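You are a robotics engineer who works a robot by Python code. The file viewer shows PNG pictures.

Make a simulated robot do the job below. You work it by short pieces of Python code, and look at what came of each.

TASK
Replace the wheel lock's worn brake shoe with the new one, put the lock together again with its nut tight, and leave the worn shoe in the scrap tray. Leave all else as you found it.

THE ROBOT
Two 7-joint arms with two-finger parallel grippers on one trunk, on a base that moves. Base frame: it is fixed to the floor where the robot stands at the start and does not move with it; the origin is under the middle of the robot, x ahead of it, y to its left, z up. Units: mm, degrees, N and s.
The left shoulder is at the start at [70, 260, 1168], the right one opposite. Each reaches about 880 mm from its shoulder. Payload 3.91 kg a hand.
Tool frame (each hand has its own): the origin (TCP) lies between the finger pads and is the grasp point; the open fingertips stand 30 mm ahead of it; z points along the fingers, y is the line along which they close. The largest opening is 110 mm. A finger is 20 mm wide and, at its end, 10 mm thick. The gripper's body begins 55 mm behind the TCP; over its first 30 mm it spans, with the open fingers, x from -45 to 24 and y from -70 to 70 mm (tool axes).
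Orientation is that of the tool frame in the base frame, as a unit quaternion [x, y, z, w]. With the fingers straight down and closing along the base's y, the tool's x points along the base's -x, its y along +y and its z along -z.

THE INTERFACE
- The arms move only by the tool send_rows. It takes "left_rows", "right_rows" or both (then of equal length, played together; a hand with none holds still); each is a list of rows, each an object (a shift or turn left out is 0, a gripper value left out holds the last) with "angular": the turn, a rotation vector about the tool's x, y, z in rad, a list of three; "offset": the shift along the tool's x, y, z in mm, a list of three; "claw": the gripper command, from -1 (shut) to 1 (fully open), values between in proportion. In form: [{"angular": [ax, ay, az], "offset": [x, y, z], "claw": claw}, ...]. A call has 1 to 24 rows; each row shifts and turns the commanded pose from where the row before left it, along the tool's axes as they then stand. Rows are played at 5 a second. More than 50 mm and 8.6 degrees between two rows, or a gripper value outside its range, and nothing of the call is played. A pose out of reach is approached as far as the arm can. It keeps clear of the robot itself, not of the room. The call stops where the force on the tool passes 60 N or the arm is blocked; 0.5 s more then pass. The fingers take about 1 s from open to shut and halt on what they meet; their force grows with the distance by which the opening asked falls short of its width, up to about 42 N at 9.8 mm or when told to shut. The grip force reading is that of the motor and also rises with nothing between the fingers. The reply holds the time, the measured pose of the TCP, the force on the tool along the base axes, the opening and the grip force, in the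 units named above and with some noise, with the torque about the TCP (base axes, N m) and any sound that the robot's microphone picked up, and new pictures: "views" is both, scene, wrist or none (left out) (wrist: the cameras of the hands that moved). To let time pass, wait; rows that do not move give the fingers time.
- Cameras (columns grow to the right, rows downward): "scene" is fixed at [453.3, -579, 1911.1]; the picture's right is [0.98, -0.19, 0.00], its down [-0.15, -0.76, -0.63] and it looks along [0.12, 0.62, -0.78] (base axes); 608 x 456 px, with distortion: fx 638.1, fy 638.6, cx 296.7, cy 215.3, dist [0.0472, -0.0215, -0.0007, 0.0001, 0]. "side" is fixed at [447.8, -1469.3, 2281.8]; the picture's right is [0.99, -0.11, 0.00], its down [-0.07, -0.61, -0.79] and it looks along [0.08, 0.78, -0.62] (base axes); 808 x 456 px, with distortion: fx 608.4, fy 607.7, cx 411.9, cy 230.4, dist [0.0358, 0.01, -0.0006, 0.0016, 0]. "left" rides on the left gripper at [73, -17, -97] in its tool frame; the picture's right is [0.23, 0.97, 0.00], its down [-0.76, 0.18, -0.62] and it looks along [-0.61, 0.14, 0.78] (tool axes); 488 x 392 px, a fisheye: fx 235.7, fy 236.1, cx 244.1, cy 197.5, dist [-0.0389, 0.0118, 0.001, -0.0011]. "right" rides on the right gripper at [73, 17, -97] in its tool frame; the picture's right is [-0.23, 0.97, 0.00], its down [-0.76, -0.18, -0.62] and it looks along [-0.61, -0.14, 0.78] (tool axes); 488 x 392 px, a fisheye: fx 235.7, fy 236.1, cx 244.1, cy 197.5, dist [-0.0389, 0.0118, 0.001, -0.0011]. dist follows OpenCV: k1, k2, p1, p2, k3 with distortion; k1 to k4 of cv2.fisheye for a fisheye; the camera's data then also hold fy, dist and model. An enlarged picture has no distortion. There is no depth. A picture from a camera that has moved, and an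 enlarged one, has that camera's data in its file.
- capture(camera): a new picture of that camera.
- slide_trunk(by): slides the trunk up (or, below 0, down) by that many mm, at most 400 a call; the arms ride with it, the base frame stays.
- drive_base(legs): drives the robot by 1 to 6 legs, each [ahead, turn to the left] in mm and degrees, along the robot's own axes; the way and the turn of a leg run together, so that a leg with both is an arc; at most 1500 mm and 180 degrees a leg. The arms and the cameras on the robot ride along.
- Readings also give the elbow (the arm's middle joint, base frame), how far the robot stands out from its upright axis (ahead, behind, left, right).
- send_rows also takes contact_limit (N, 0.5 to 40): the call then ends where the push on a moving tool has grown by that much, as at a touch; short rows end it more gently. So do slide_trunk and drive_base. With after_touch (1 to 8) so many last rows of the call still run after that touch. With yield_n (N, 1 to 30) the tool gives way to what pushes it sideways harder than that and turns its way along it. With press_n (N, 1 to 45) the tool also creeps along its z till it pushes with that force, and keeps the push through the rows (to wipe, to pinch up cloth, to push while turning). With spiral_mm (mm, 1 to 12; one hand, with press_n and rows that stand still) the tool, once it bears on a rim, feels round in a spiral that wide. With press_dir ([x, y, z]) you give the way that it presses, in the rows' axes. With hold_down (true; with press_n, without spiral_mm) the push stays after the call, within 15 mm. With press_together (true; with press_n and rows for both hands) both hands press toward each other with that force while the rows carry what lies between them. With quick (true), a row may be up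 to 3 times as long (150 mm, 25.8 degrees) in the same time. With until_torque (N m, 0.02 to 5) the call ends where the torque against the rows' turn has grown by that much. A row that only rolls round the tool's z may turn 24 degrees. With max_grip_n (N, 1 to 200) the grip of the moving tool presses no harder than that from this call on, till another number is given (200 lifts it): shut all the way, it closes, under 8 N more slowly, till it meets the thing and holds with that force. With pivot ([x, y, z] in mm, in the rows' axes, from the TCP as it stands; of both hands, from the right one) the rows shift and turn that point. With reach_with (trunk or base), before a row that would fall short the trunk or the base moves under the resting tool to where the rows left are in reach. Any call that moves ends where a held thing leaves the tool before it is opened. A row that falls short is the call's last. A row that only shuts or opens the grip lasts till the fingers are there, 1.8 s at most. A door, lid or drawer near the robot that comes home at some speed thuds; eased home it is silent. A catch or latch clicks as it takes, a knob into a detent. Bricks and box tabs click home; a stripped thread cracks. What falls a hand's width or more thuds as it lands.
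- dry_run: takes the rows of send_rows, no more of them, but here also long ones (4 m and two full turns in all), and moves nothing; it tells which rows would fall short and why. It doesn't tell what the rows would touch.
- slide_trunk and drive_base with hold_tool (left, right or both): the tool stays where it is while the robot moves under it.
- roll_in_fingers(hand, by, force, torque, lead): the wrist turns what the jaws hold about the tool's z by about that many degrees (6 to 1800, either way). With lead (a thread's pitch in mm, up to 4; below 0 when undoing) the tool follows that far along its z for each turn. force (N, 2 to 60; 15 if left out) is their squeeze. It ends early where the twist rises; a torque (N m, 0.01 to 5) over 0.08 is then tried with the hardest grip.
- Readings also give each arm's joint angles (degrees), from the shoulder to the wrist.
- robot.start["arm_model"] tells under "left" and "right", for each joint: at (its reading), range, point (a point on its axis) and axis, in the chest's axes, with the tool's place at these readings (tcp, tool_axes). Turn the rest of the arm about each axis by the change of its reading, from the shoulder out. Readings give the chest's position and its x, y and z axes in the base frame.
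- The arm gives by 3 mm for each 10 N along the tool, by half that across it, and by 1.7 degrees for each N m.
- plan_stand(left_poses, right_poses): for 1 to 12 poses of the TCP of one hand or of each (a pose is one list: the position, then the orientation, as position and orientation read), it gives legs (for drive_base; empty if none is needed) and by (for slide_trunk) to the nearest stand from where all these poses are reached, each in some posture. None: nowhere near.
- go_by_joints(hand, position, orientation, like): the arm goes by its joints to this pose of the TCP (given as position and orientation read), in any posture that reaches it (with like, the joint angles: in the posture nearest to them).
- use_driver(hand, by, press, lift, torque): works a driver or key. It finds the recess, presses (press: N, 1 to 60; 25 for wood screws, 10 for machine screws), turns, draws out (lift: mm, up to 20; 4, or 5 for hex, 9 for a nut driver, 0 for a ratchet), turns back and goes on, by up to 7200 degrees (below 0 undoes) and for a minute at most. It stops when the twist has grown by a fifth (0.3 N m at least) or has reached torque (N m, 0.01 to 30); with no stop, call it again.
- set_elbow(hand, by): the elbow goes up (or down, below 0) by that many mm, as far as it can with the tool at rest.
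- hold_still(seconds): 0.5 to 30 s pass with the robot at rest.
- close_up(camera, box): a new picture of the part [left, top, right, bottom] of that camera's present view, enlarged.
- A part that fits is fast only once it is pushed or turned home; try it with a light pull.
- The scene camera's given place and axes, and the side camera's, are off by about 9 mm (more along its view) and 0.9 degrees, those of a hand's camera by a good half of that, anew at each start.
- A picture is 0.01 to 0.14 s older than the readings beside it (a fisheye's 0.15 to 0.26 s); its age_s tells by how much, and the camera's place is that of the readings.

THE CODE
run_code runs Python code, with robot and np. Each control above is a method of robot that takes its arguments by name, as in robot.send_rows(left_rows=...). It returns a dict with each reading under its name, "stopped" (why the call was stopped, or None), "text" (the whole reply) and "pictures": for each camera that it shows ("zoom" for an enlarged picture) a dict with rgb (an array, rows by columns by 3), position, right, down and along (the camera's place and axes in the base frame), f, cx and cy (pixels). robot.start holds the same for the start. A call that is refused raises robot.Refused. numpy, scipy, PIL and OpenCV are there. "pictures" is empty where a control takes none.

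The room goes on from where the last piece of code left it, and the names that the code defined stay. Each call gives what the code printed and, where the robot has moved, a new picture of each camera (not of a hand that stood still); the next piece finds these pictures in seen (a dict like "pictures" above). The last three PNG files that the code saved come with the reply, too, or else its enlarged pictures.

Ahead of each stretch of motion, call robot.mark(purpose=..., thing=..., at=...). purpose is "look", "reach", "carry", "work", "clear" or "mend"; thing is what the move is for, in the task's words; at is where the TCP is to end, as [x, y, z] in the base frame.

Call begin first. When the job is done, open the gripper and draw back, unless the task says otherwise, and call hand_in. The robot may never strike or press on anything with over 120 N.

Request:
begin()

```text
The code runs in /workdir/runs/start0.
clock: 0.0
left_position: [372.5, 106.0, 1083.1]
left_orientation: [-0.001, 1.0, 0.001, 0.0]
left_wrist_force: [0.5, -0.2, 0.3]
left_ft_torque: [-0.02, -0.04, -0.01]
left_gripper_width: 110.0
left_grasp_force: 0.0
left_joint angles: [130.7, 18.0, -100.8, 129.2, -65.9, 31.0, -155.7]
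left_elbow: [353.8, 349.2, 1403.6]
right_position: [347.0, -169.2, 1137.2]
right_orientation: [0.0, 1.0, 0.002, 0.001]
right_wrist_force: [0.3, 0.4, 0.1]
right_ft_torque: [-0.04, -0.05, -0.01]
right_gripper_width: 110.0
right_grasp_force: 0.1
right_joint angles: [129.4, 29.4, -84.2, 134.3, -81.4, 41.7, -159.9]
right_elbow: [333.2, -418.8, 1389.1]
trunk travel left (down, up): [-678.0, 262.0]
robot x, y, heading: [1.1, 2.0, -0.1]
stands out: [430.0, 284.0, 419.0, 484.0]
chest position: [-0.3, 0.7, 1168.3]
chest axes: [[1.0, 0.0, -0.0002], [0.0, 1.0, 0.0], [0.0002, 0.0, 1.0]]
at 0 s; pictures: scene, right, left, side
```

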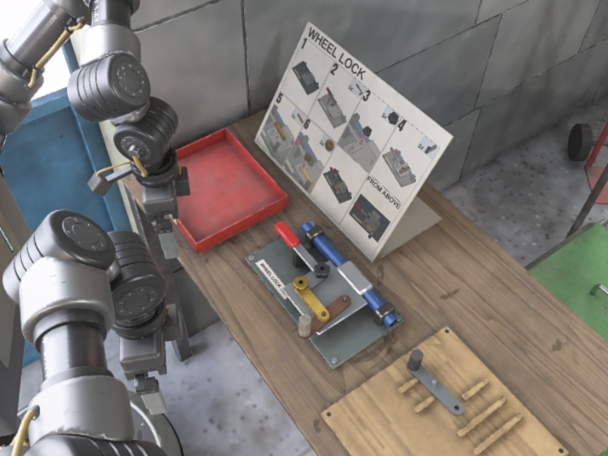

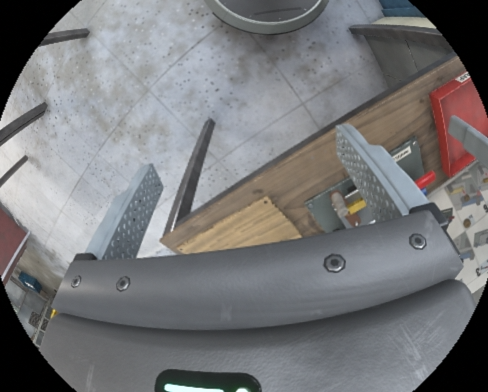

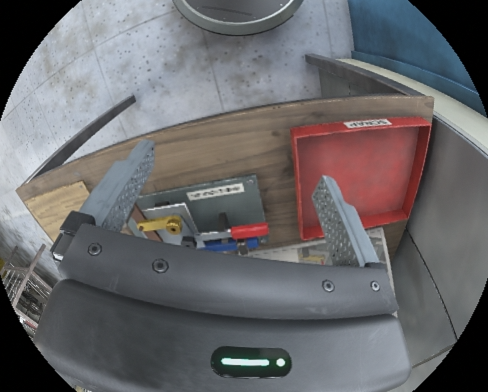

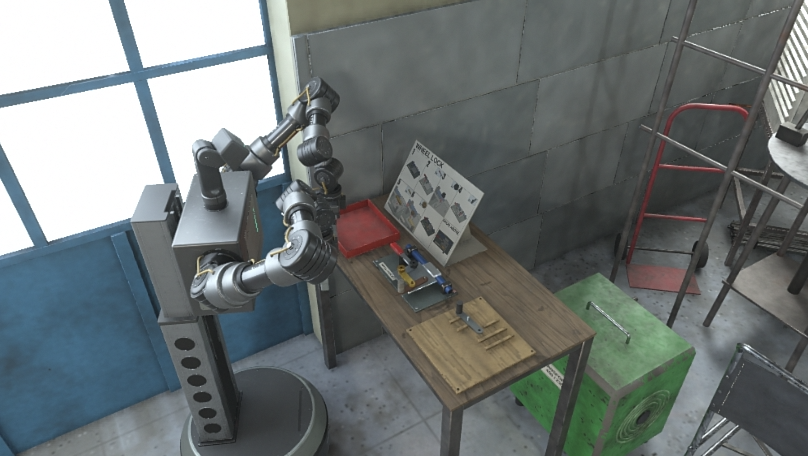

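```python
from PIL import Image
def cu(cam, box, name=None):
    r = robot.close_up(camera=cam, box=box)
    p = r['pictures']['zoom']
    if name: Image.fromarray(p['rgb']).save(name)
    return p
p1=cu('scene',[250,15,460,265],'a.png')
p2=cu('scene',[235,210,415,375],'b.png')
p3=cu('scene',[380,325,540,456],'c.png')
print(p1['rgb'].shape, {k:v for k,v in p1.items() if k!='rgb'})
print(robot.start.keys())
print(robot.start['arm_model'])
```

```text
(454, 608, 3) {'position': array([ 453.3, -579. , 1911.1]), 'right': array([ 0.9824, -0.1867,  0.    ]), 'down': array([-0.1452, -0.7639, -0.6288]), 'along': array([ 0.1174,  0.6178, -0.7776]), 'f': 1165.5, 'cx': 197.9, 'cy': 363.6, 'age_s': 0.097}
dict_keys(['stopped', 'text', 'clock', 'left_position', 'left_orientation', 'left_wrist_force', 'left_ft_torque', 'left_gripper_width', 'left_grasp_force', 'left_joint angles', 'left_elbow', 'right_position', 'right_orientation', 'right_wrist_force', 'right_ft_torque', 'right_gripper_width', 'right_grasp_force', 'right_joint angles', 'right_elbow', 'trunk travel left (down, up)', 'robot x, y, heading', 'stands out', 'chest position', 'chest axes', 'pictures', 'arm_model'])
{'left': {'at': [130.69, 17.96, -100.76, 129.21, -65.95, 31.03, -155.66], 'range': [[-66.0, 170.0], [-23.0, 147.0], [-147.0, 147.0], [2.0, 144.0], [-84.0, 84.0], [-115.0, 115.0], [-172.0, 172.0]], 'point': [[69.8, 187.8, 0.1], [69.8, 260.2, 0.1], [151.7, 295.2, 70.5], [353.6, 347.9, 236.5], [335.2, 123.7, 171.6], [371.7, 107.2, 105.2], [371.7, 107.2, 50.2]], 'axis': [[0.0, -1.0, 0.0], [-0.6521, 0.0, 0.7582], [-0.7212, -0.3083, -0.6203], [0.597, 0.1775, -0.7824], [-0.7809, 0.352, -0.516], [0.4111, 0.9116, -0.0004], [-0.0004, 0.0006, 1.0]], 'slides': [False, False, False, False, False, False, False], 'tcp': [371.7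, 107.1, -84.8], 'tool_axes': [[-1.0, -0.0011, -0.0004], [-0.0011, 1.0, -0.0006], [0.0004, -0.0006, -1.0]]}, 'right': {'at': [129.42, 29.38, -84.23, 134.35, -81.42, 41.71, -159.89], 'range': [[-66.0, 170.0], [-23.0, 147.0], [-147.0, 147.0], [2.0, 144.0], [-84.0, 84.0], [-115.0, 115.0], [-172.0, 172.0]], 'point': [[69.8, -187.7, 0.1], [69.8, -260.1, 0.1], [146.2, -315.8, 62.9], [334.2, -418.9, 221.5], [298.7, -187.5, 216.8], [347.2, -169.6, 159.0], [347.3, -169.5, 104.0]], 'axis': [[0.0, -1.0, 0.0], [0.6351, 0.0, -0.7724], [0.6731, -0.4906, 0.5534], [-0.67, -0.0876, 0.7372], [0.7002, 0.2552, 0.6667], [-0.3437, 0.9391, 0.0015], [0.0012, 0.002, -1.0]], 'slides': [False, False, False, False, False, False, False], 'tcp': [347.5, -169.2, -31.0], 'tool_axes': [[-1.0, 0.0001, -0.0012], [0.0, 1.0, 0.002], [0.0012, 0.002, -1.0]]}}
at 0 s; pictures: a.png, b.png, c.png
```

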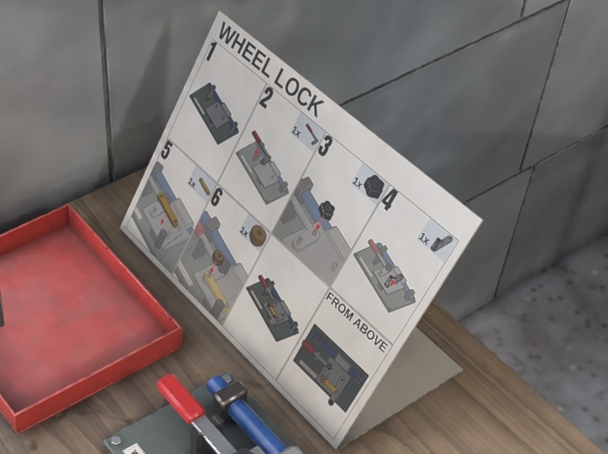

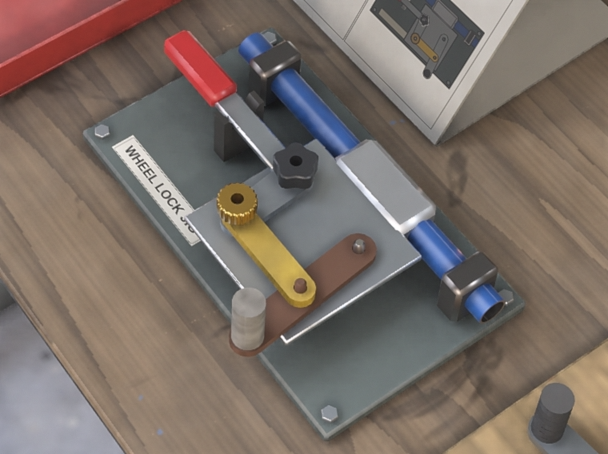

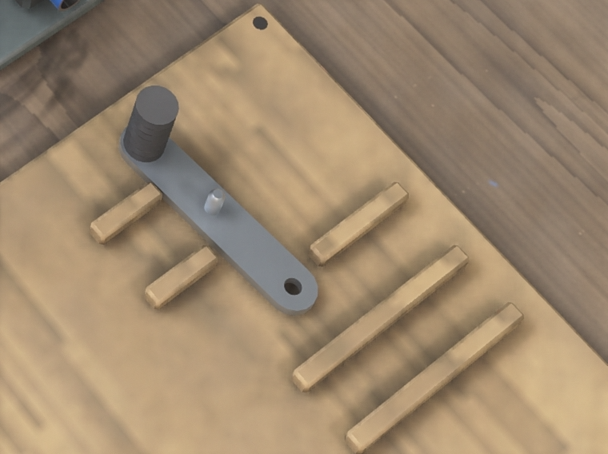

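```python
p1=cu('scene',[255,95,355,195],'a.png')
p2=cu('scene',[320,105,440,195],'b.png')
p3=cu('scene',[310,160,410,250],'c.png')
```

```text
at 0 s; pictures: a.png, b.png, c.png
```

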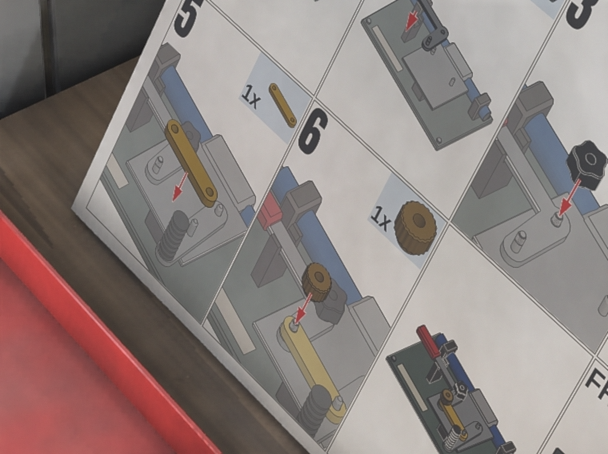

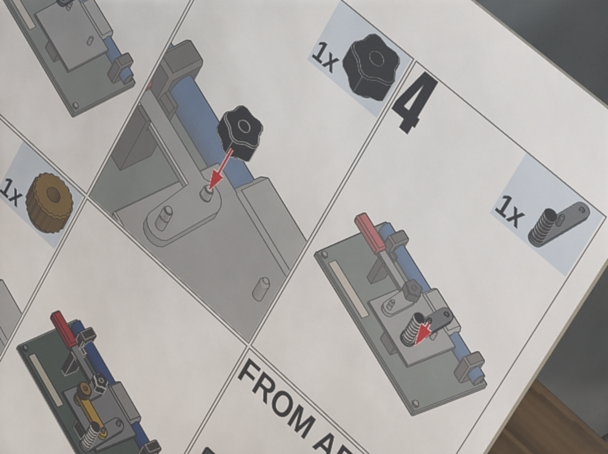

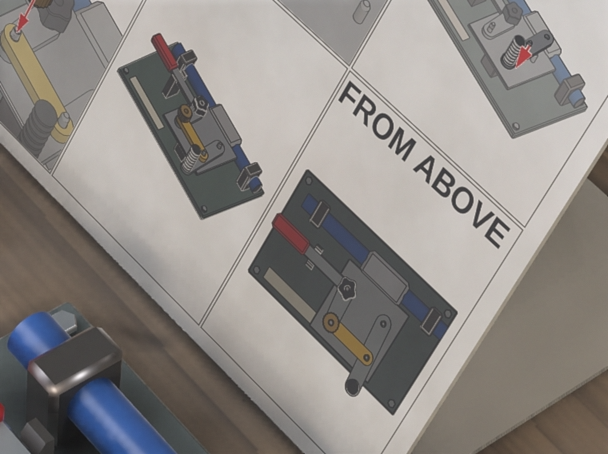

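```python
p1=cu('scene',[275,255,375,345],'a.png')
p2=cu('side',[365,235,465,315],'b.png')
p3=cu('side',[425,290,545,380],'c.png')
```

```text
at 0 s; pictures: a.png, b.png, c.png
```

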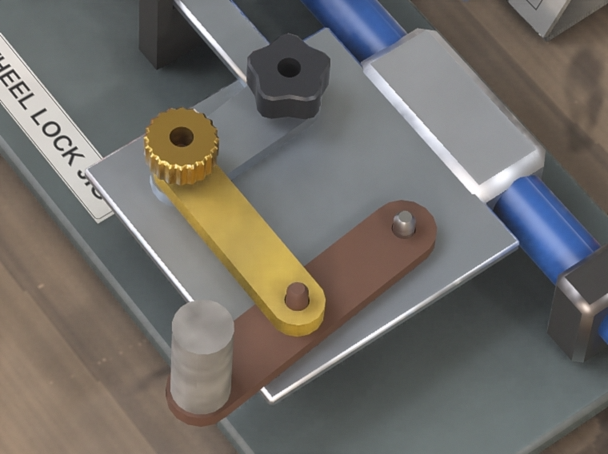

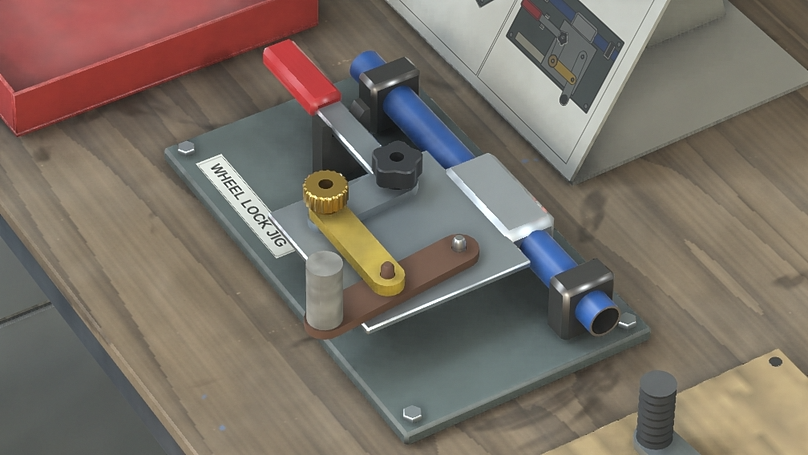

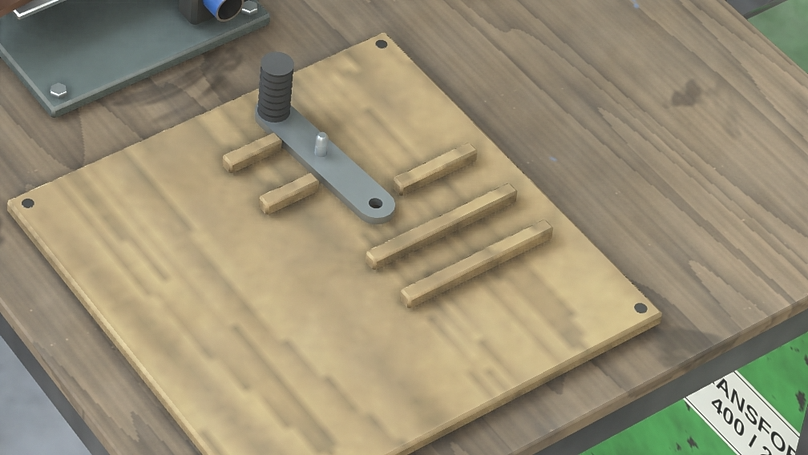

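```python
pl=cu('left',[120,160,280,280],'a.png')
pr=cu('right',[290,130,440,250],'b.png')
pl2=cu('left',[270,90,450,250],'c.png')
for p in (pl,pr,pl2): print(p['rgb'].shape,{k:v for k,v in p.items() if k!='rgb'})
for c in ('scene','side','left','right'): print(c,{k:v for k,v in robot.start['pictures'][c].items() if k!='rgb'})
```

```text
(488, 488, 3) {'position': array([ 298.2,   89.2, 1178.8]), 'right': array([-2.282e-01,  9.736e-01,  2.000e-04]), 'down': array([0.7617, 0.1783, 0.623 ]), 'along': array([ 0.6065,  0.1423, -0.7823]), 'f': 624.1, 'cx': 387.4, 'cy': 171.2, 'age_s': 0.228}
(488, 488, 3) {'position': array([ 274.4, -152.1, 1233. ]), 'right': array([0.2283, 0.9736, 0.0043]), 'down': array([ 0.7606, -0.1811,  0.6234]), 'along': array([ 0.6077, -0.1391, -0.7819]), 'f': 490.6, 'cx': -97.0, 'cy': 267.6, 'age_s': 0.202}
(488, 488, 3) {'position': array([ 298.2,   89.2, 1178.8]), 'right': array([-2.282e-01,  9.736e-01,  2.000e-04]), 'down': array([0.7617, 0.1783, 0.623 ]), 'along': array([ 0.6065,  0.1423, -0.7823]), 'f': 372.4, 'cx': -41.4, 'cy': 320.9, 'age_s': 0.228}
scene {'position': array([ 453.3, -579. , 1911.1]), 'right': array([ 0.9824, -0.1867,  0.    ]), 'down': array([-0.1452, -0.7639, -0.6288]), 'along': array([ 0.1174,  0.6178, -0.7776]), 'f': 638.1, 'cx': 296.7, 'cy': 215.3, 'fy': 638.6, 'dist': array([ 0.0472, -0.0215, -0.0007,  0.0001,  0.    ]), 'model': 'radial', 'age_s': 0.097}
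side {'position': array([  447.8, -1469.3,  2281.8]), 'right': array([ 0.9942, -0.1071,  0.    ]), 'down': array([-0.066 , -0.6131, -0.7872]), 'along': array([ 0.0843,  0.7827, -0.6167]), 'f': 608.4, 'cx': 411.9, 'cy': 230.4, 'fy': 607.7, 'dist': array([ 0.0358,  0.01  , -0.0006,  0.0016,  0.    ]), 'model': 'radial', 'age_s': 0.1}
left {'position': array([ 298.2,   89.2, 1178.8]), 'right': array([-2.282e-01,  9.736e-01,  2.000e-04]), 'down': array([0.7617, 0.1783, 0.623 ]), 'along': array([ 0.6065,  0.1423, -0.7823]), 'f': 235.7, 'cx': 244.1, 'cy': 197.5, 'fy': 236.1, 'dist': array([-0.0389,  0.0118,  0.001 , -0.0011]), 'model': 'fisheye', 'age_s': 0.228}
right {'position': array([ 274.4, -152.1, 1233. ]), 'right': array([0.2283, 0.9736, 0.0043]), 'down': array([ 0.7606, -0.1811,  0.6234]), 'along': array([ 0.6077, -0.1391, -0.7819]), 'f': 235.7, 'cx': 244.1, 'cy': 197.5, 'fy': 236.1, 'dist': array([-0.0389,  0.0118,  0.001 , -0.0011]), 'model': 'fisheye', 'age_s': 0.202}
at 0 s; pictures: a.png, b.png, c.png
```

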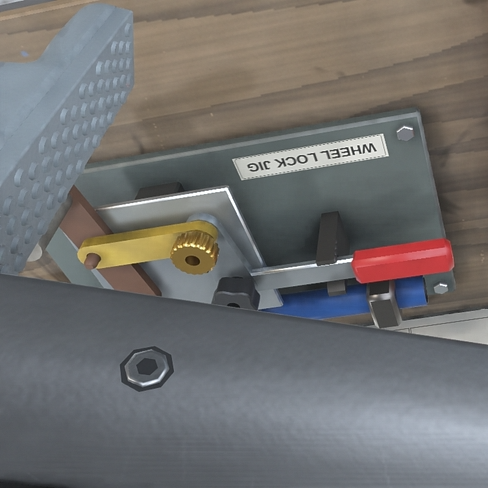

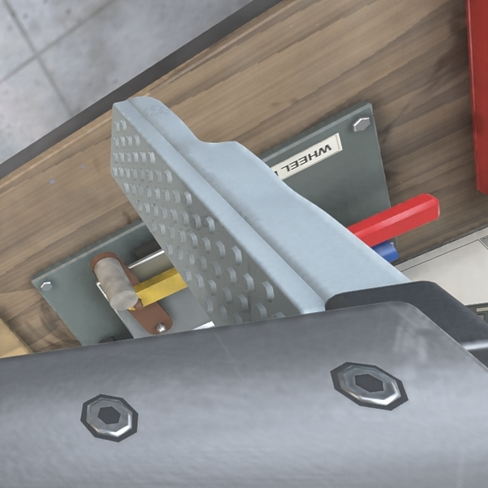

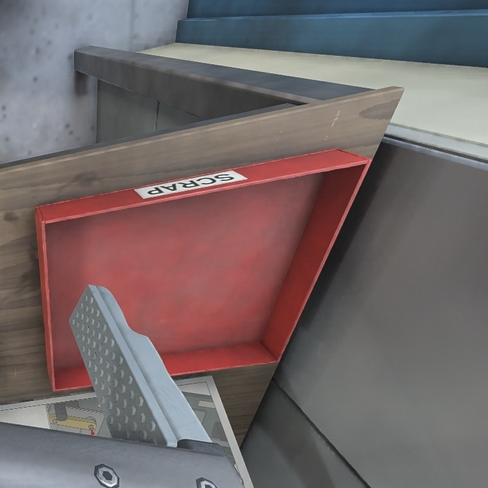

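```python
import cv2, pickle
from scipy.spatial.transform import Rotation as Rot
from scipy.optimize import least_squares
from PIL import ImageDraw
PICS={}
def shot(key,cam,box,save=None):
    r = robot.close_up(camera=cam, box=box)
    p = dict(r['pictures']['zoom']); p['cam']=cam
    PICS[key]=p
    if save: Image.fromarray(p['rgb']).save(save)
    return p
def ray(p,u,v):
    d=p['along']+p['right']*(u-p['cx'])/p['f']+p['down']*(v-p['cy'])/p['f']
    return np.array(p['position']),d/np.linalg.norm(d)
def tri(rs):
    A=np.zeros((3,3));b=np.zeros(3)
    for o,d in rs:
        M=np.eye(3)-np.outer(d,d);A+=M;b+=M@o
    X=np.linalg.solve(A,b)
    return X,[round(float(np.linalg.norm(np.cross(X-o,d))),1) for o,d in rs]
s1=shot('s1','scene',[235,210,415,375]); d1=shot('d1','side',[365,235,465,315])
l1=shot('l1','left',[120,160,280,280]); r1=shot('r1','right',[290,130,440,250])
print('B1',tri([ray(s1,101.5,131),ray(d1,186,147),ray(l1,405,134),ray(r1,362,125)]))
print('B1 hands',tri([ray(l1,405,134),ray(r1,362,125)]))
print('B1 fixed',tri([ray(s1,101.5,131),ray(d1,186,147)]))
print('B2',tri([ray(s1,329,412),ray(d1,412,412),ray(r1,46,286)]))
print('N',tri([ray(s1,237,198),ray(d1,326,184),ray(l1,192,260)]))
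print('P1',tri([ray(s1,300,283),ray(d1,388,265),ray(l1,90,263)]))
print('P0',tri([ray(s1,359,242),ray(d1,459,238),ray(r1,162,329)]))
r=robot.capture(camera='scene'); print(r.keys())
```

```text
B1 (array([498.487816  , 149.30883696, 881.30592911]), [3.4, 0.7, 2.6, 3.9])
B1 hands (array([492.42500286, 145.2629502 , 888.33939669]), [2.0, 2.0])
B1 fixed (array([499.89950385, 152.89644829, 878.09646362]), [1.9, 1.9])
B2 (array([612.29989248, -85.8353375 , 871.27563519]), [2.3, 2.3, 1.6])
N (array([576.28675134,  41.95734903, 936.00460068]), [2.5, 1.8, 2.2])
P1 (array([605.77244721, -19.79312345, 924.29699689]), [2.3, 2.5, 1.8])
P0 (array([651.39428196,   9.09942743, 914.19834095]), [3.0, 3.1, 1.9])
dict_keys(['stopped', 'text', 'taken', 'pictures'])
at 0 s; pictures: 015_zoom.png, 016_zoom.png, 017_zoom.png
```

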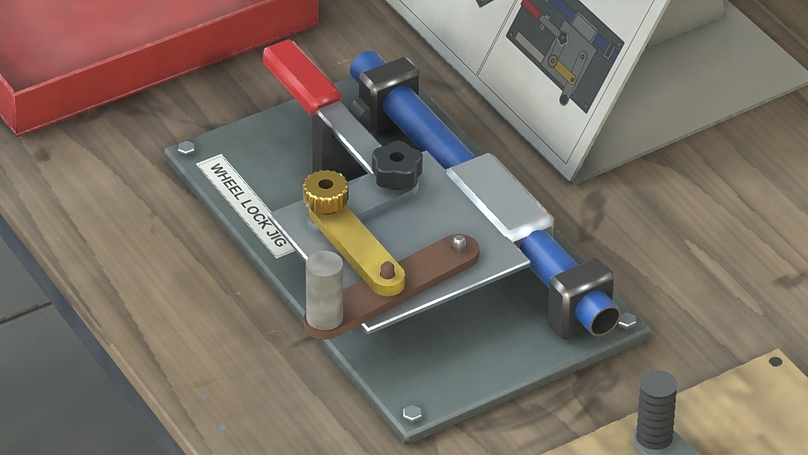

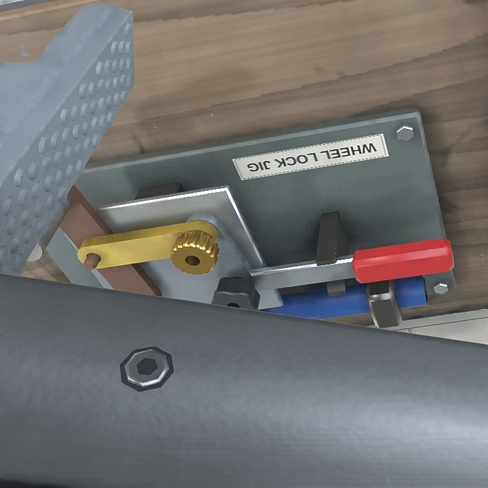

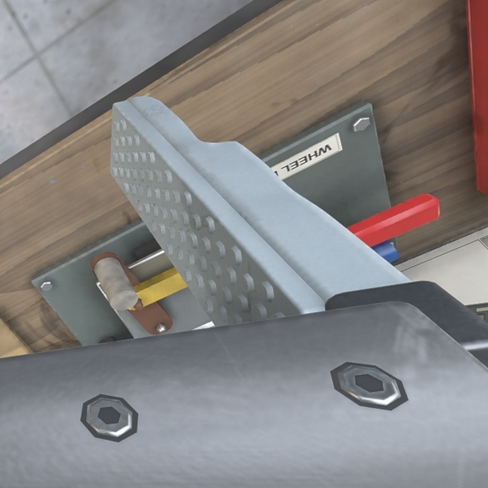

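```python
def grid(p,name,scale=2,step=50,marks=None,crop=None):
    im=Image.fromarray(p['rgb']); W,H=im.size
    x0,y0,x1,y1=crop if crop else (0,0,W,H)
    im=im.crop((x0,y0,x1,y1)).resize((int((x1-x0)*scale),int((y1-y0)*scale)),Image.BICUBIC)
    d=ImageDraw.Draw(im)
    if step:
        for x in range((x0+step-1)//step*step,x1,step):
            X=(x-x0+0.5)*scale; d.line([X,0,X,8],fill=(0,255,0)); d.text((X+2,8),str(x),fill=(0,255,0))
            for y in range((y0+step-1)//step*step,y1,step):
                Y=(y-y0+0.5)*scale; d.line([X-2,Y,X+2,Y],fill=(0,255,0)); d.line([X,Y-2,X,Y+2],fill=(0,255,0))
        for y in range((y0+step-1)//step*step,y1,step):
            Y=(y-y0+0.5)*scale; d.line([0,Y,8,Y],fill=(0,255,0)); d.text((10,Y-5),str(y),fill=(0,255,0))
    for m in (marks or []):
        m=np.atleast_2d(m); P=[((u-x0+0.5)*scale,(v-y0+0.5)*scale) for u,v in m]
        if len(P)==1:
            X,Y=P[0]; d.line([X-5,Y,X+5,Y],fill=(255,0,255)); d.line([X,Y-5,X,Y+5],fill=(255,0,255))
        else: d.line(P,fill=(255,0,255))
    im.save(name)
a=shot('lfA','left',[80,125,190,235]); grid(a,'a.png')
a=shot('lfB','left',[285,165,395,275]); grid(a,'b.png')
a=shot('sLf','scene',[120,195,221,271]); grid(a,'c.png')
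```

```text
at 0 s; pictures: a.png, b.png, c.png
```

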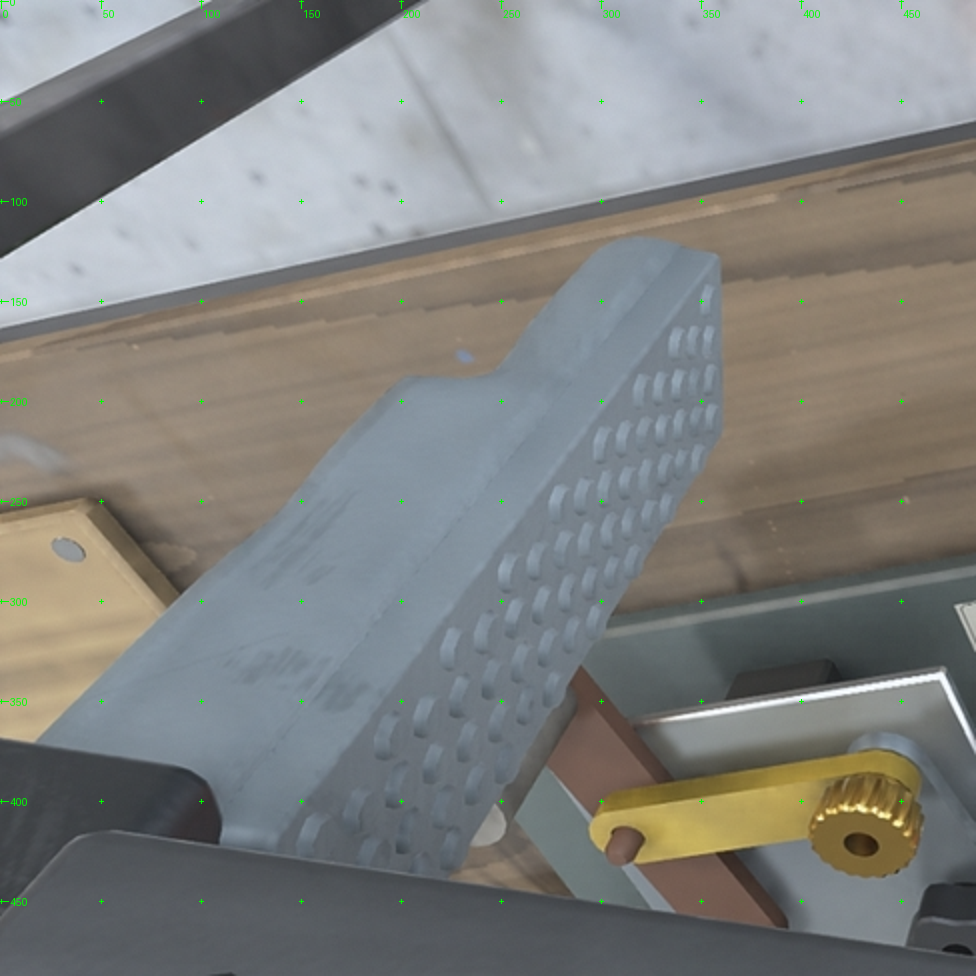

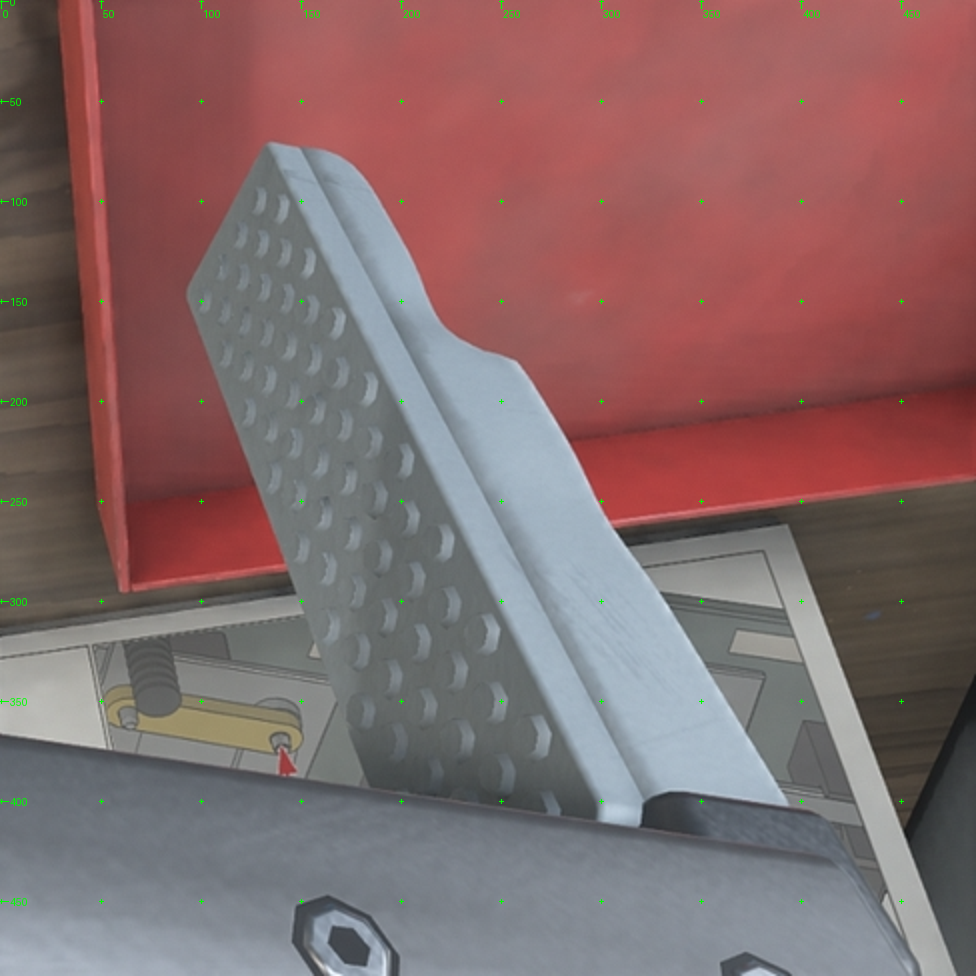

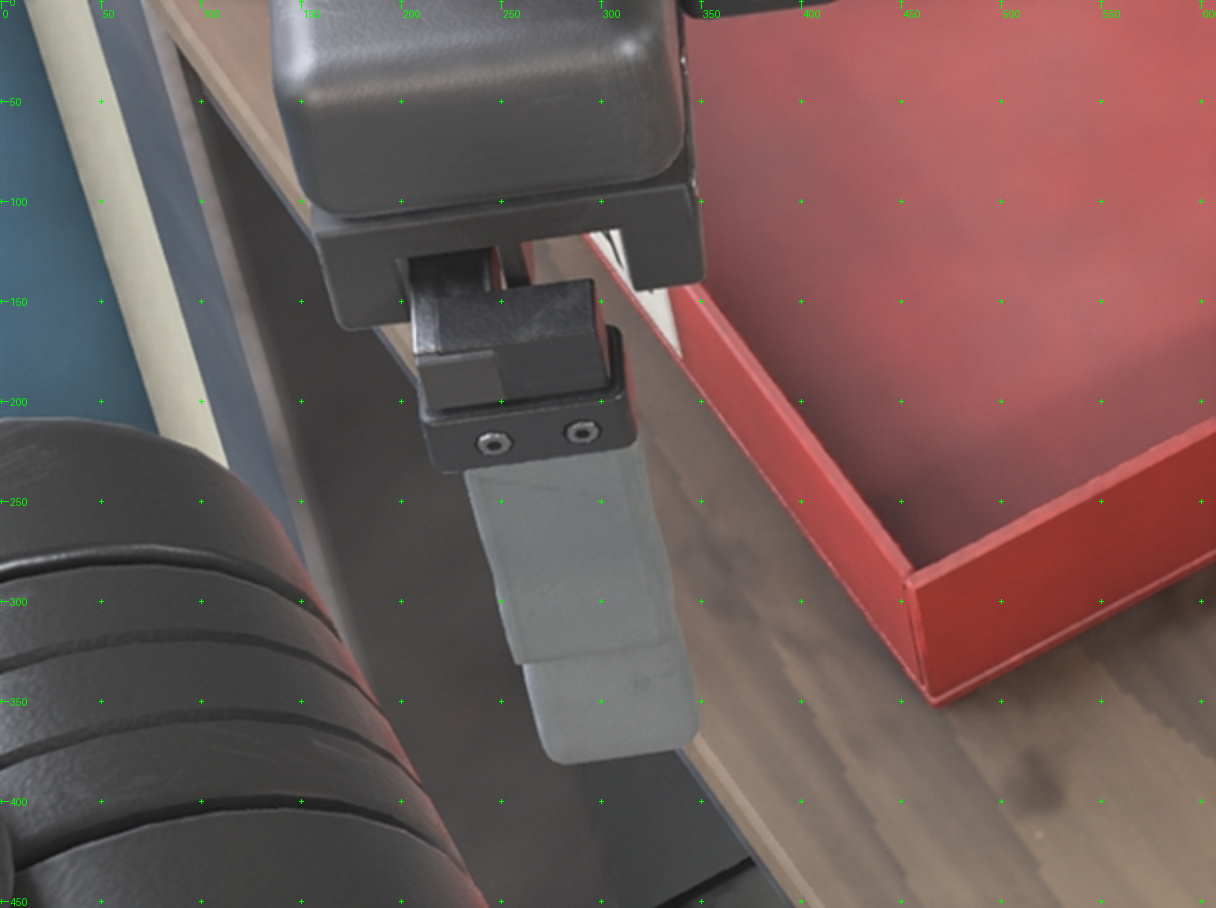

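```python
def proj(p,X):
    X=np.atleast_2d(X)-p['position']; z=X@p['along']
    return np.c_[p['cx']+p['f']*(X@p['right'])/z, p['cy']+p['f']*(X@p['down'])/z]
st=robot.start
def pose(r,h): return np.array(r[h+'_position'],float), Rot.from_quat(r[h+'_orientation']).as_matrix()
print(st['left_position'],st['left_orientation'],st['right_orientation'])
P,R=pose(st,'left')
for k,y in (('lfA',-55),('lfB',55)):
    print(k,proj(PICS[k],[P+R@np.array(c) for c in ([10,y,30],[-10,y,30],[10,y,-30])]).round(1).tolist())
a=shot('rfA','right',[80,155,190,265]); grid(a,'a.png')
a=shot('rfB','right',[320,110,430,220]); grid(a,'b.png')
P,R=pose(st,'right')
for k,y in (('rfA',-55),('rfB',55)):
    print(k,proj(PICS[k],[P+R@np.array(c) for c in ([10,y,30],[-10,y,30],[10,y,-30])]).round(1).tolist())
a=shot('sRf','scene',[100,350,201,426]); grid(a,'c.png')
for k in ('lfA','lfB','rfA','rfB'): print({q:v for q,v in PICS[k].items() if q!='rgb'})
```

```text
[372.5, 106.0, 1083.1] [-0.001, 1.0, 0.001, 0.0] [0.0, 1.0, 0.002, 0.001]
lfA [[371.2, 115.3], [372.4, 210.1], [210.7, 327.4]]
lfB [[155.4, 60.0], [110.9, 141.4], [291.8, 310.0]]
rfA [[376.7, 100.8], [419.8, 178.9], [242.3, 336.4]]
rfB [[31.9, 190.7], [31.3, 271.8], [166.2, 367.1]]
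{'position': array([ 298.2,   89.2, 1178.8]), 'right': array([-2.282e-01,  9.736e-01,  2.000e-04]), 'down': array([0.7617, 0.1783, 0.623 ]), 'along': array([ 0.6065,  0.1423, -0.7823]), 'f': 736.3, 'cx': 660.4, 'cy': 316.7, 'age_s': 0.228, 'cam': 'left'}
{'position': array([ 298.2,   89.2, 1178.8]), 'right': array([-2.282e-01,  9.736e-01,  2.000e-04]), 'down': array([0.7617, 0.1783, 0.623 ]), 'along': array([ 0.6065,  0.1423, -0.7823]), 'f': 782.8, 'cx': -138.1, 'cy': 147.8, 'age_s': 0.228, 'cam': 'left'}
{'position': array([ 274.4, -152.1, 1233. ]), 'right': array([0.2283, 0.9736, 0.0043]), 'down': array([ 0.7606, -0.1811,  0.6234]), 'along': array([ 0.6077, -0.1391, -0.7819]), 'f': 742.7, 'cx': 661.9, 'cy': 191.3, 'age_s': 0.202, 'cam': 'right'}
{'position': array([ 274.4, -152.1, 1233. ]), 'right': array([0.2283, 0.9736, 0.0043]), 'down': array([ 0.7606, -0.1811,  0.6234]), 'along': array([ 0.6077, -0.1391, -0.7819]), 'f': 620.4, 'cx': -208.6, 'cy': 368.4, 'age_s': 0.202, 'cam': 'right'}
at 0 s; pictures: a.png, b.png, c.png
```

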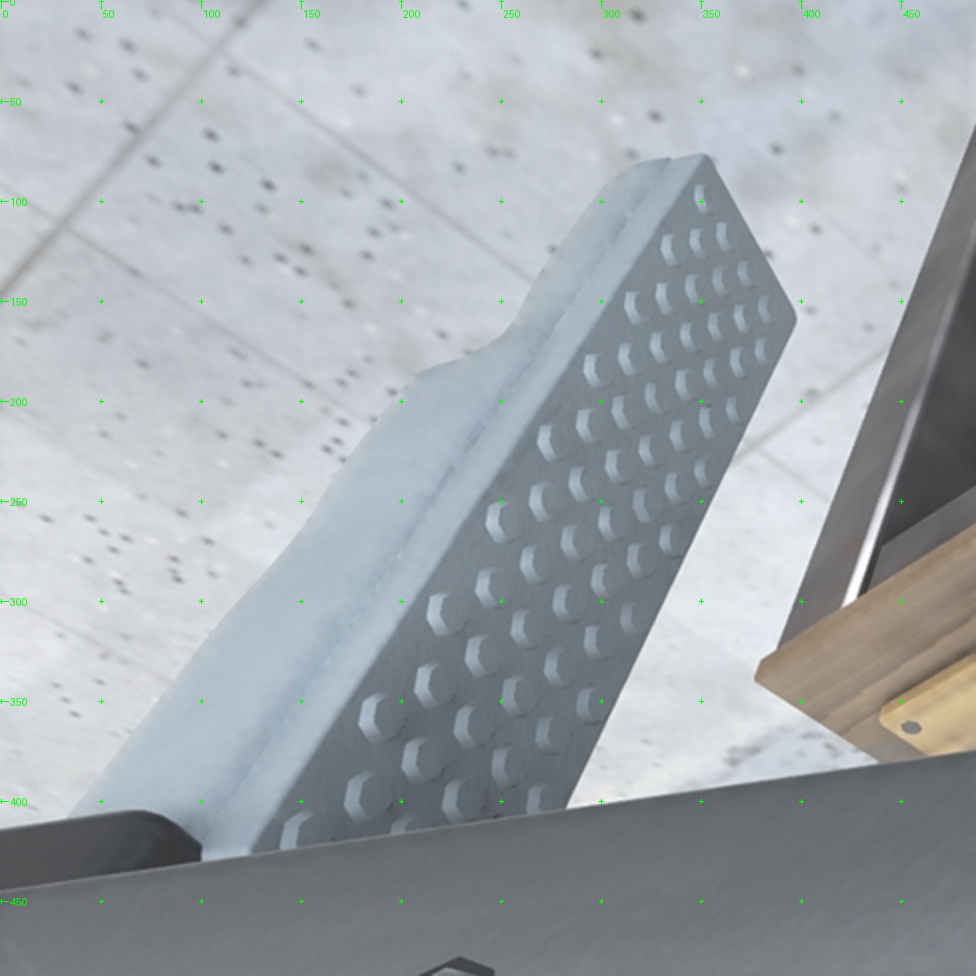

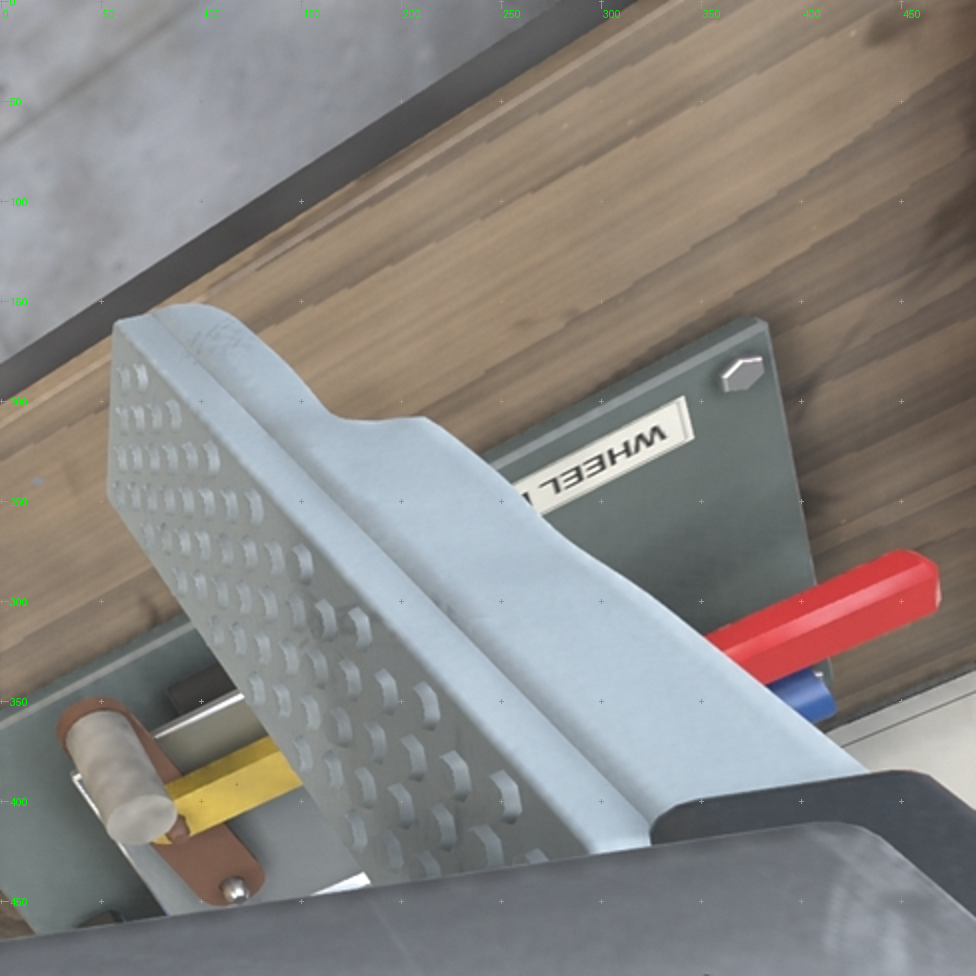

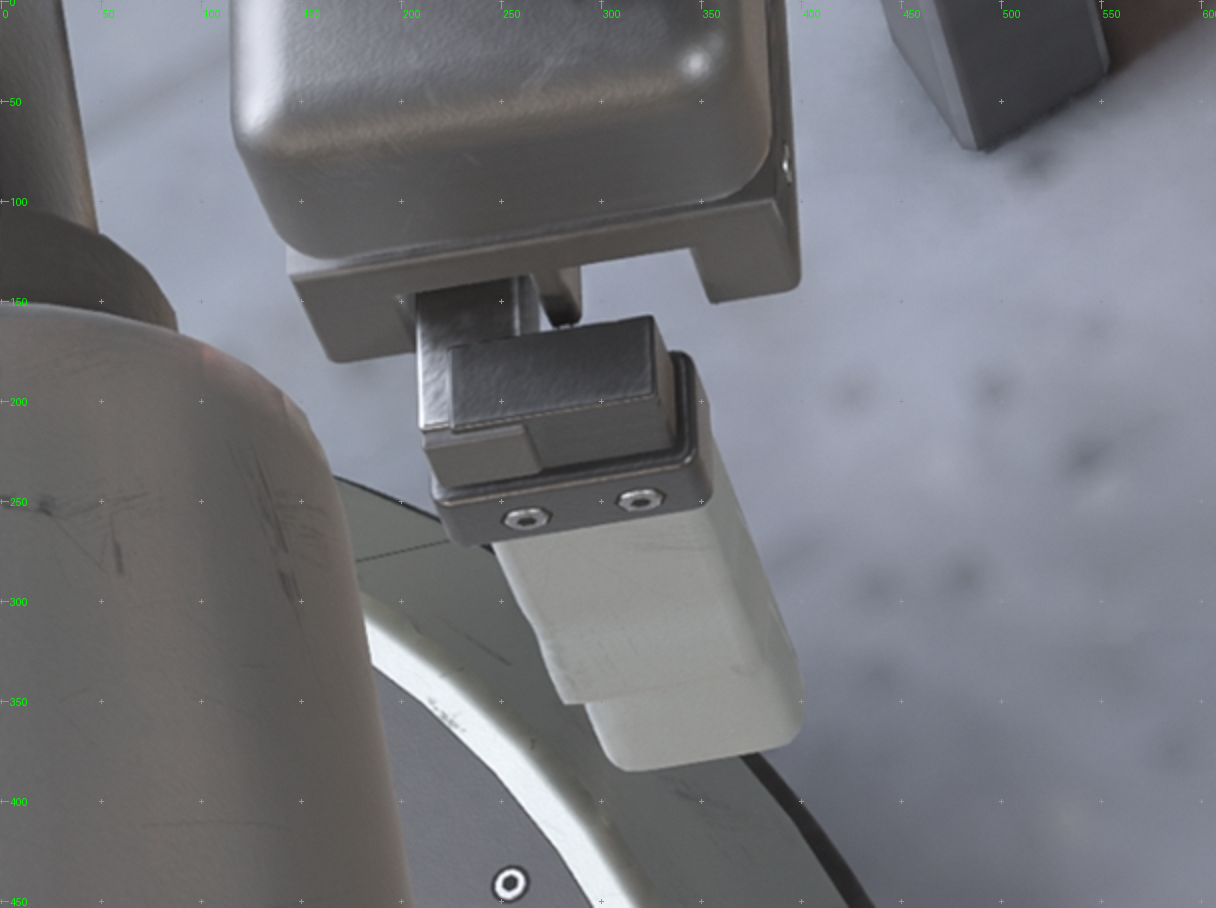

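```python
a=shot('s2','scene',[275,258,380,342]); grid(a,'a.png')
a=shot('d2','side',[365,235,465,315]); grid(a,'b.png')
a=shot('l2','left',[125,190,215,270]); grid(a,'c.png')
```

```text
at 0 s; pictures: a.png, b.png, c.png
```

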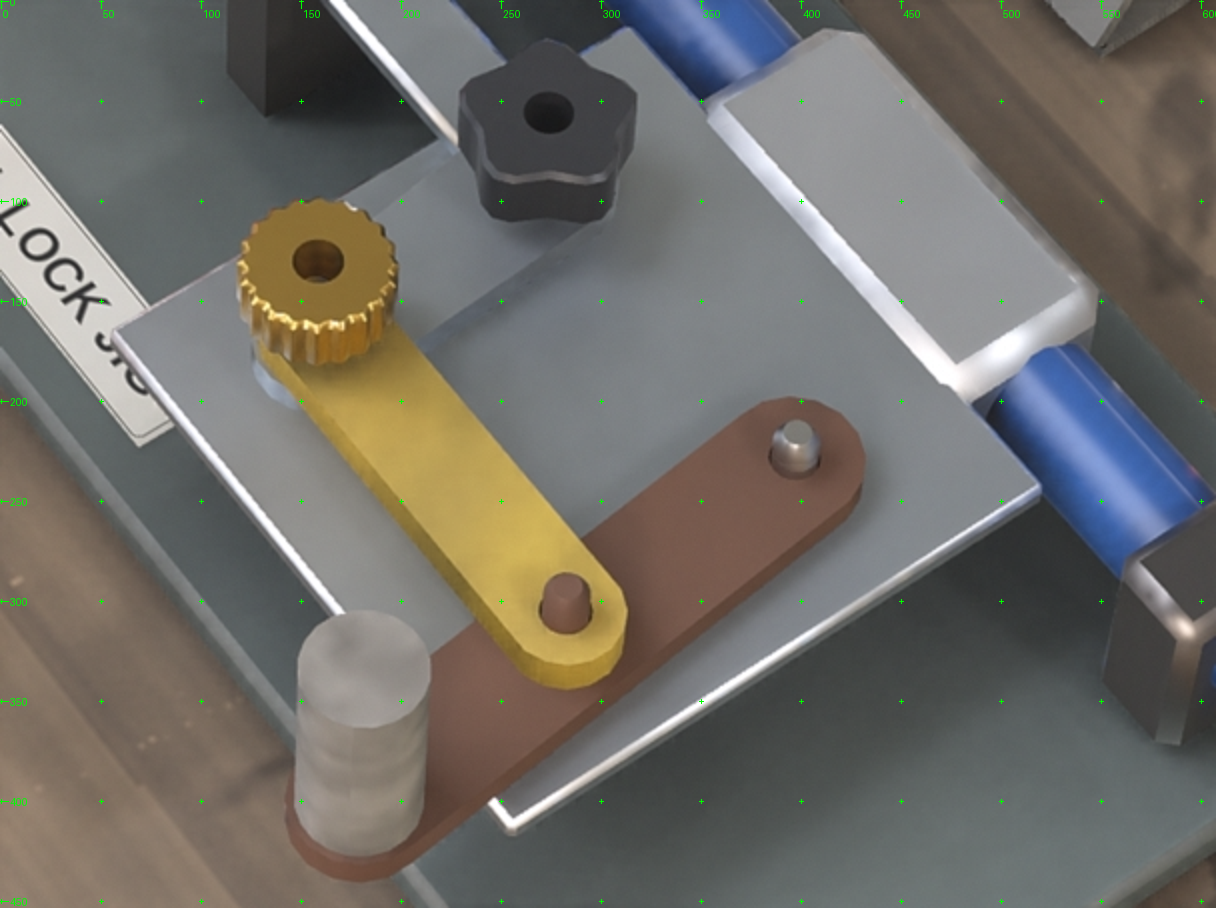

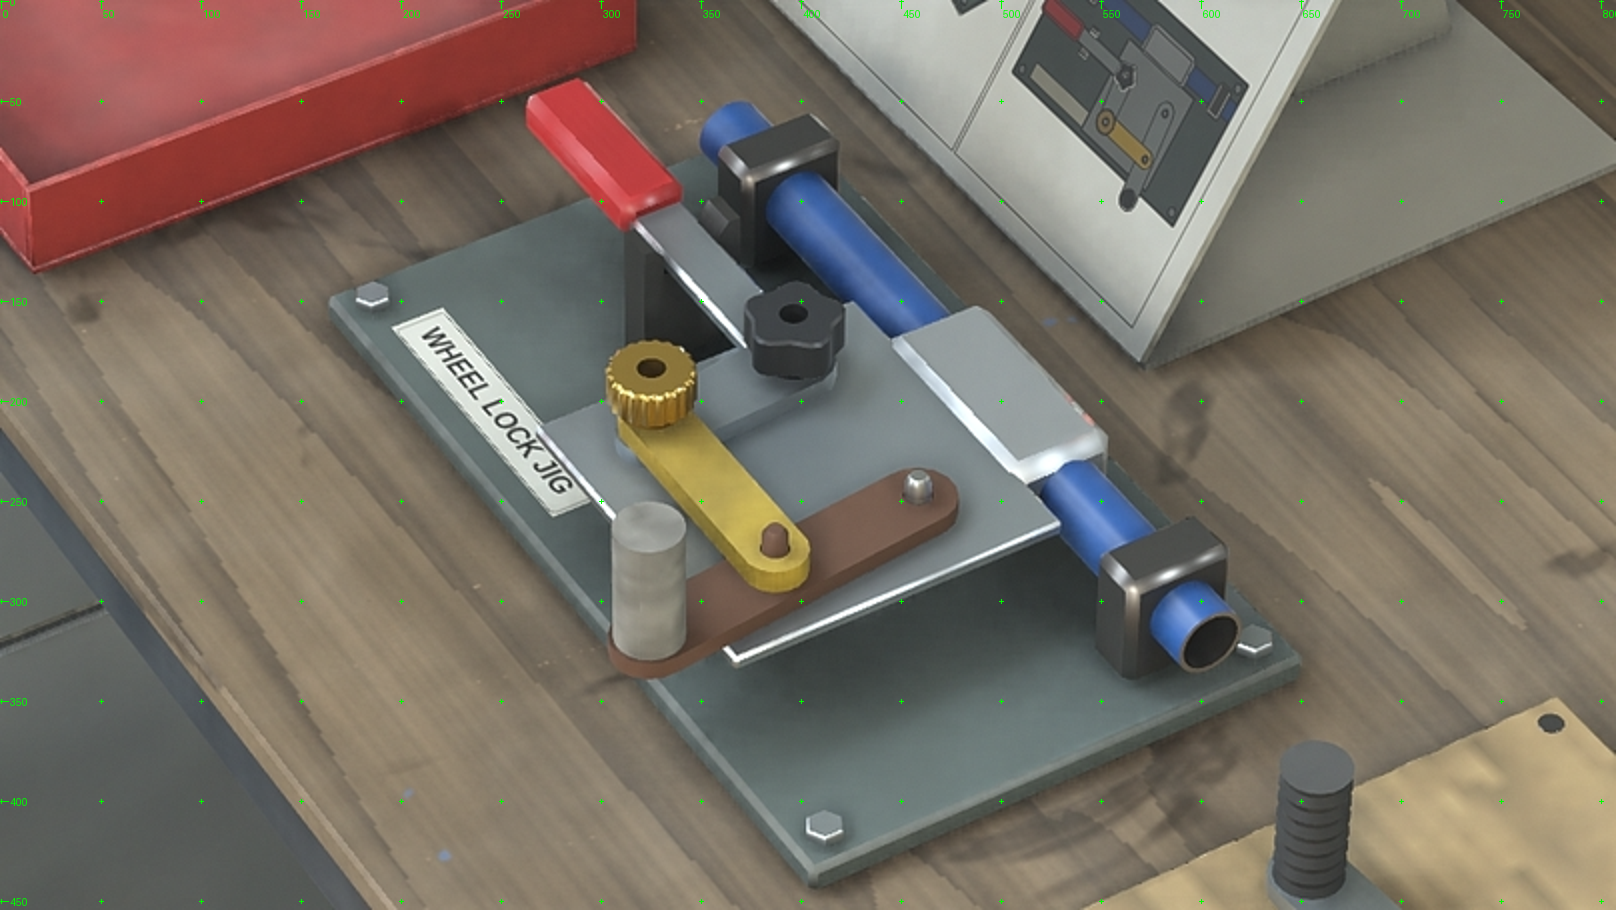

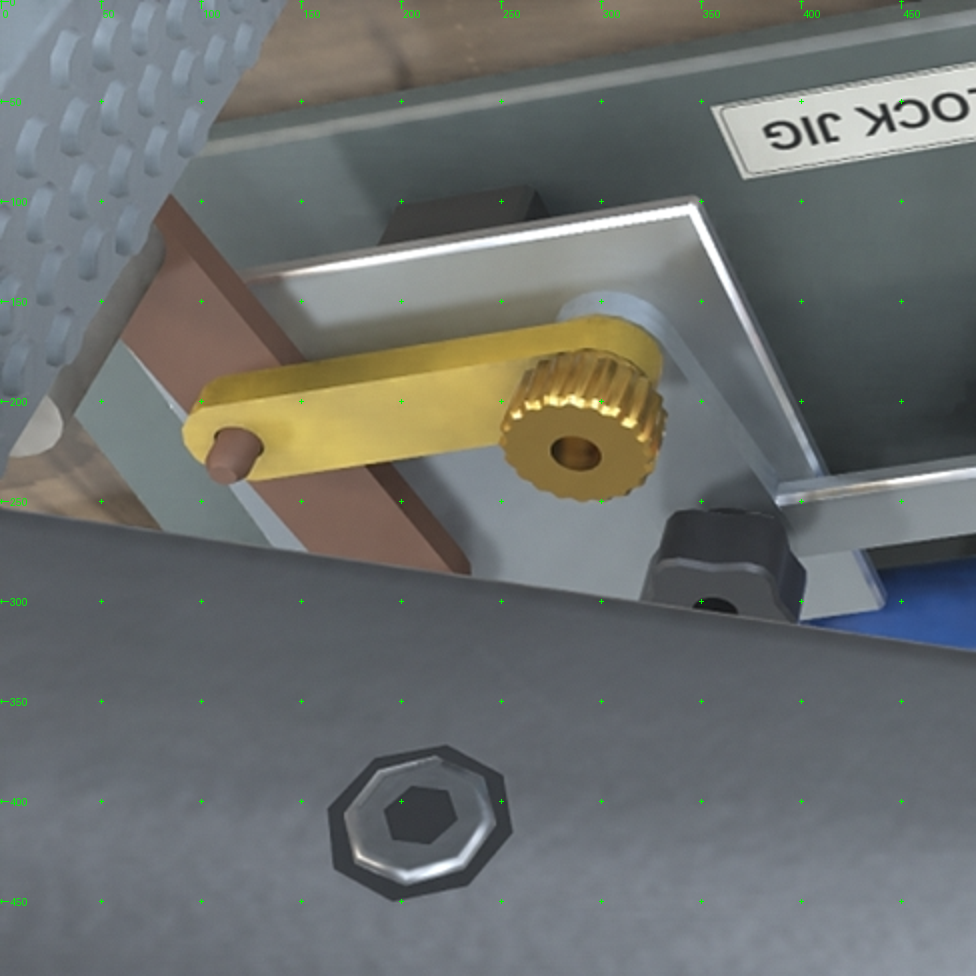

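```python
a=shot('s3','scene',[380,325,540,456]); grid(a,'a.png')
a=shot('d3','side',[425,290,545,380]); grid(a,'b.png')
a=shot('s4','scene',[150,115,310,265]); grid(a,'c.png')
```

```text
at 0 s; pictures: a.png, b.png, c.png
```

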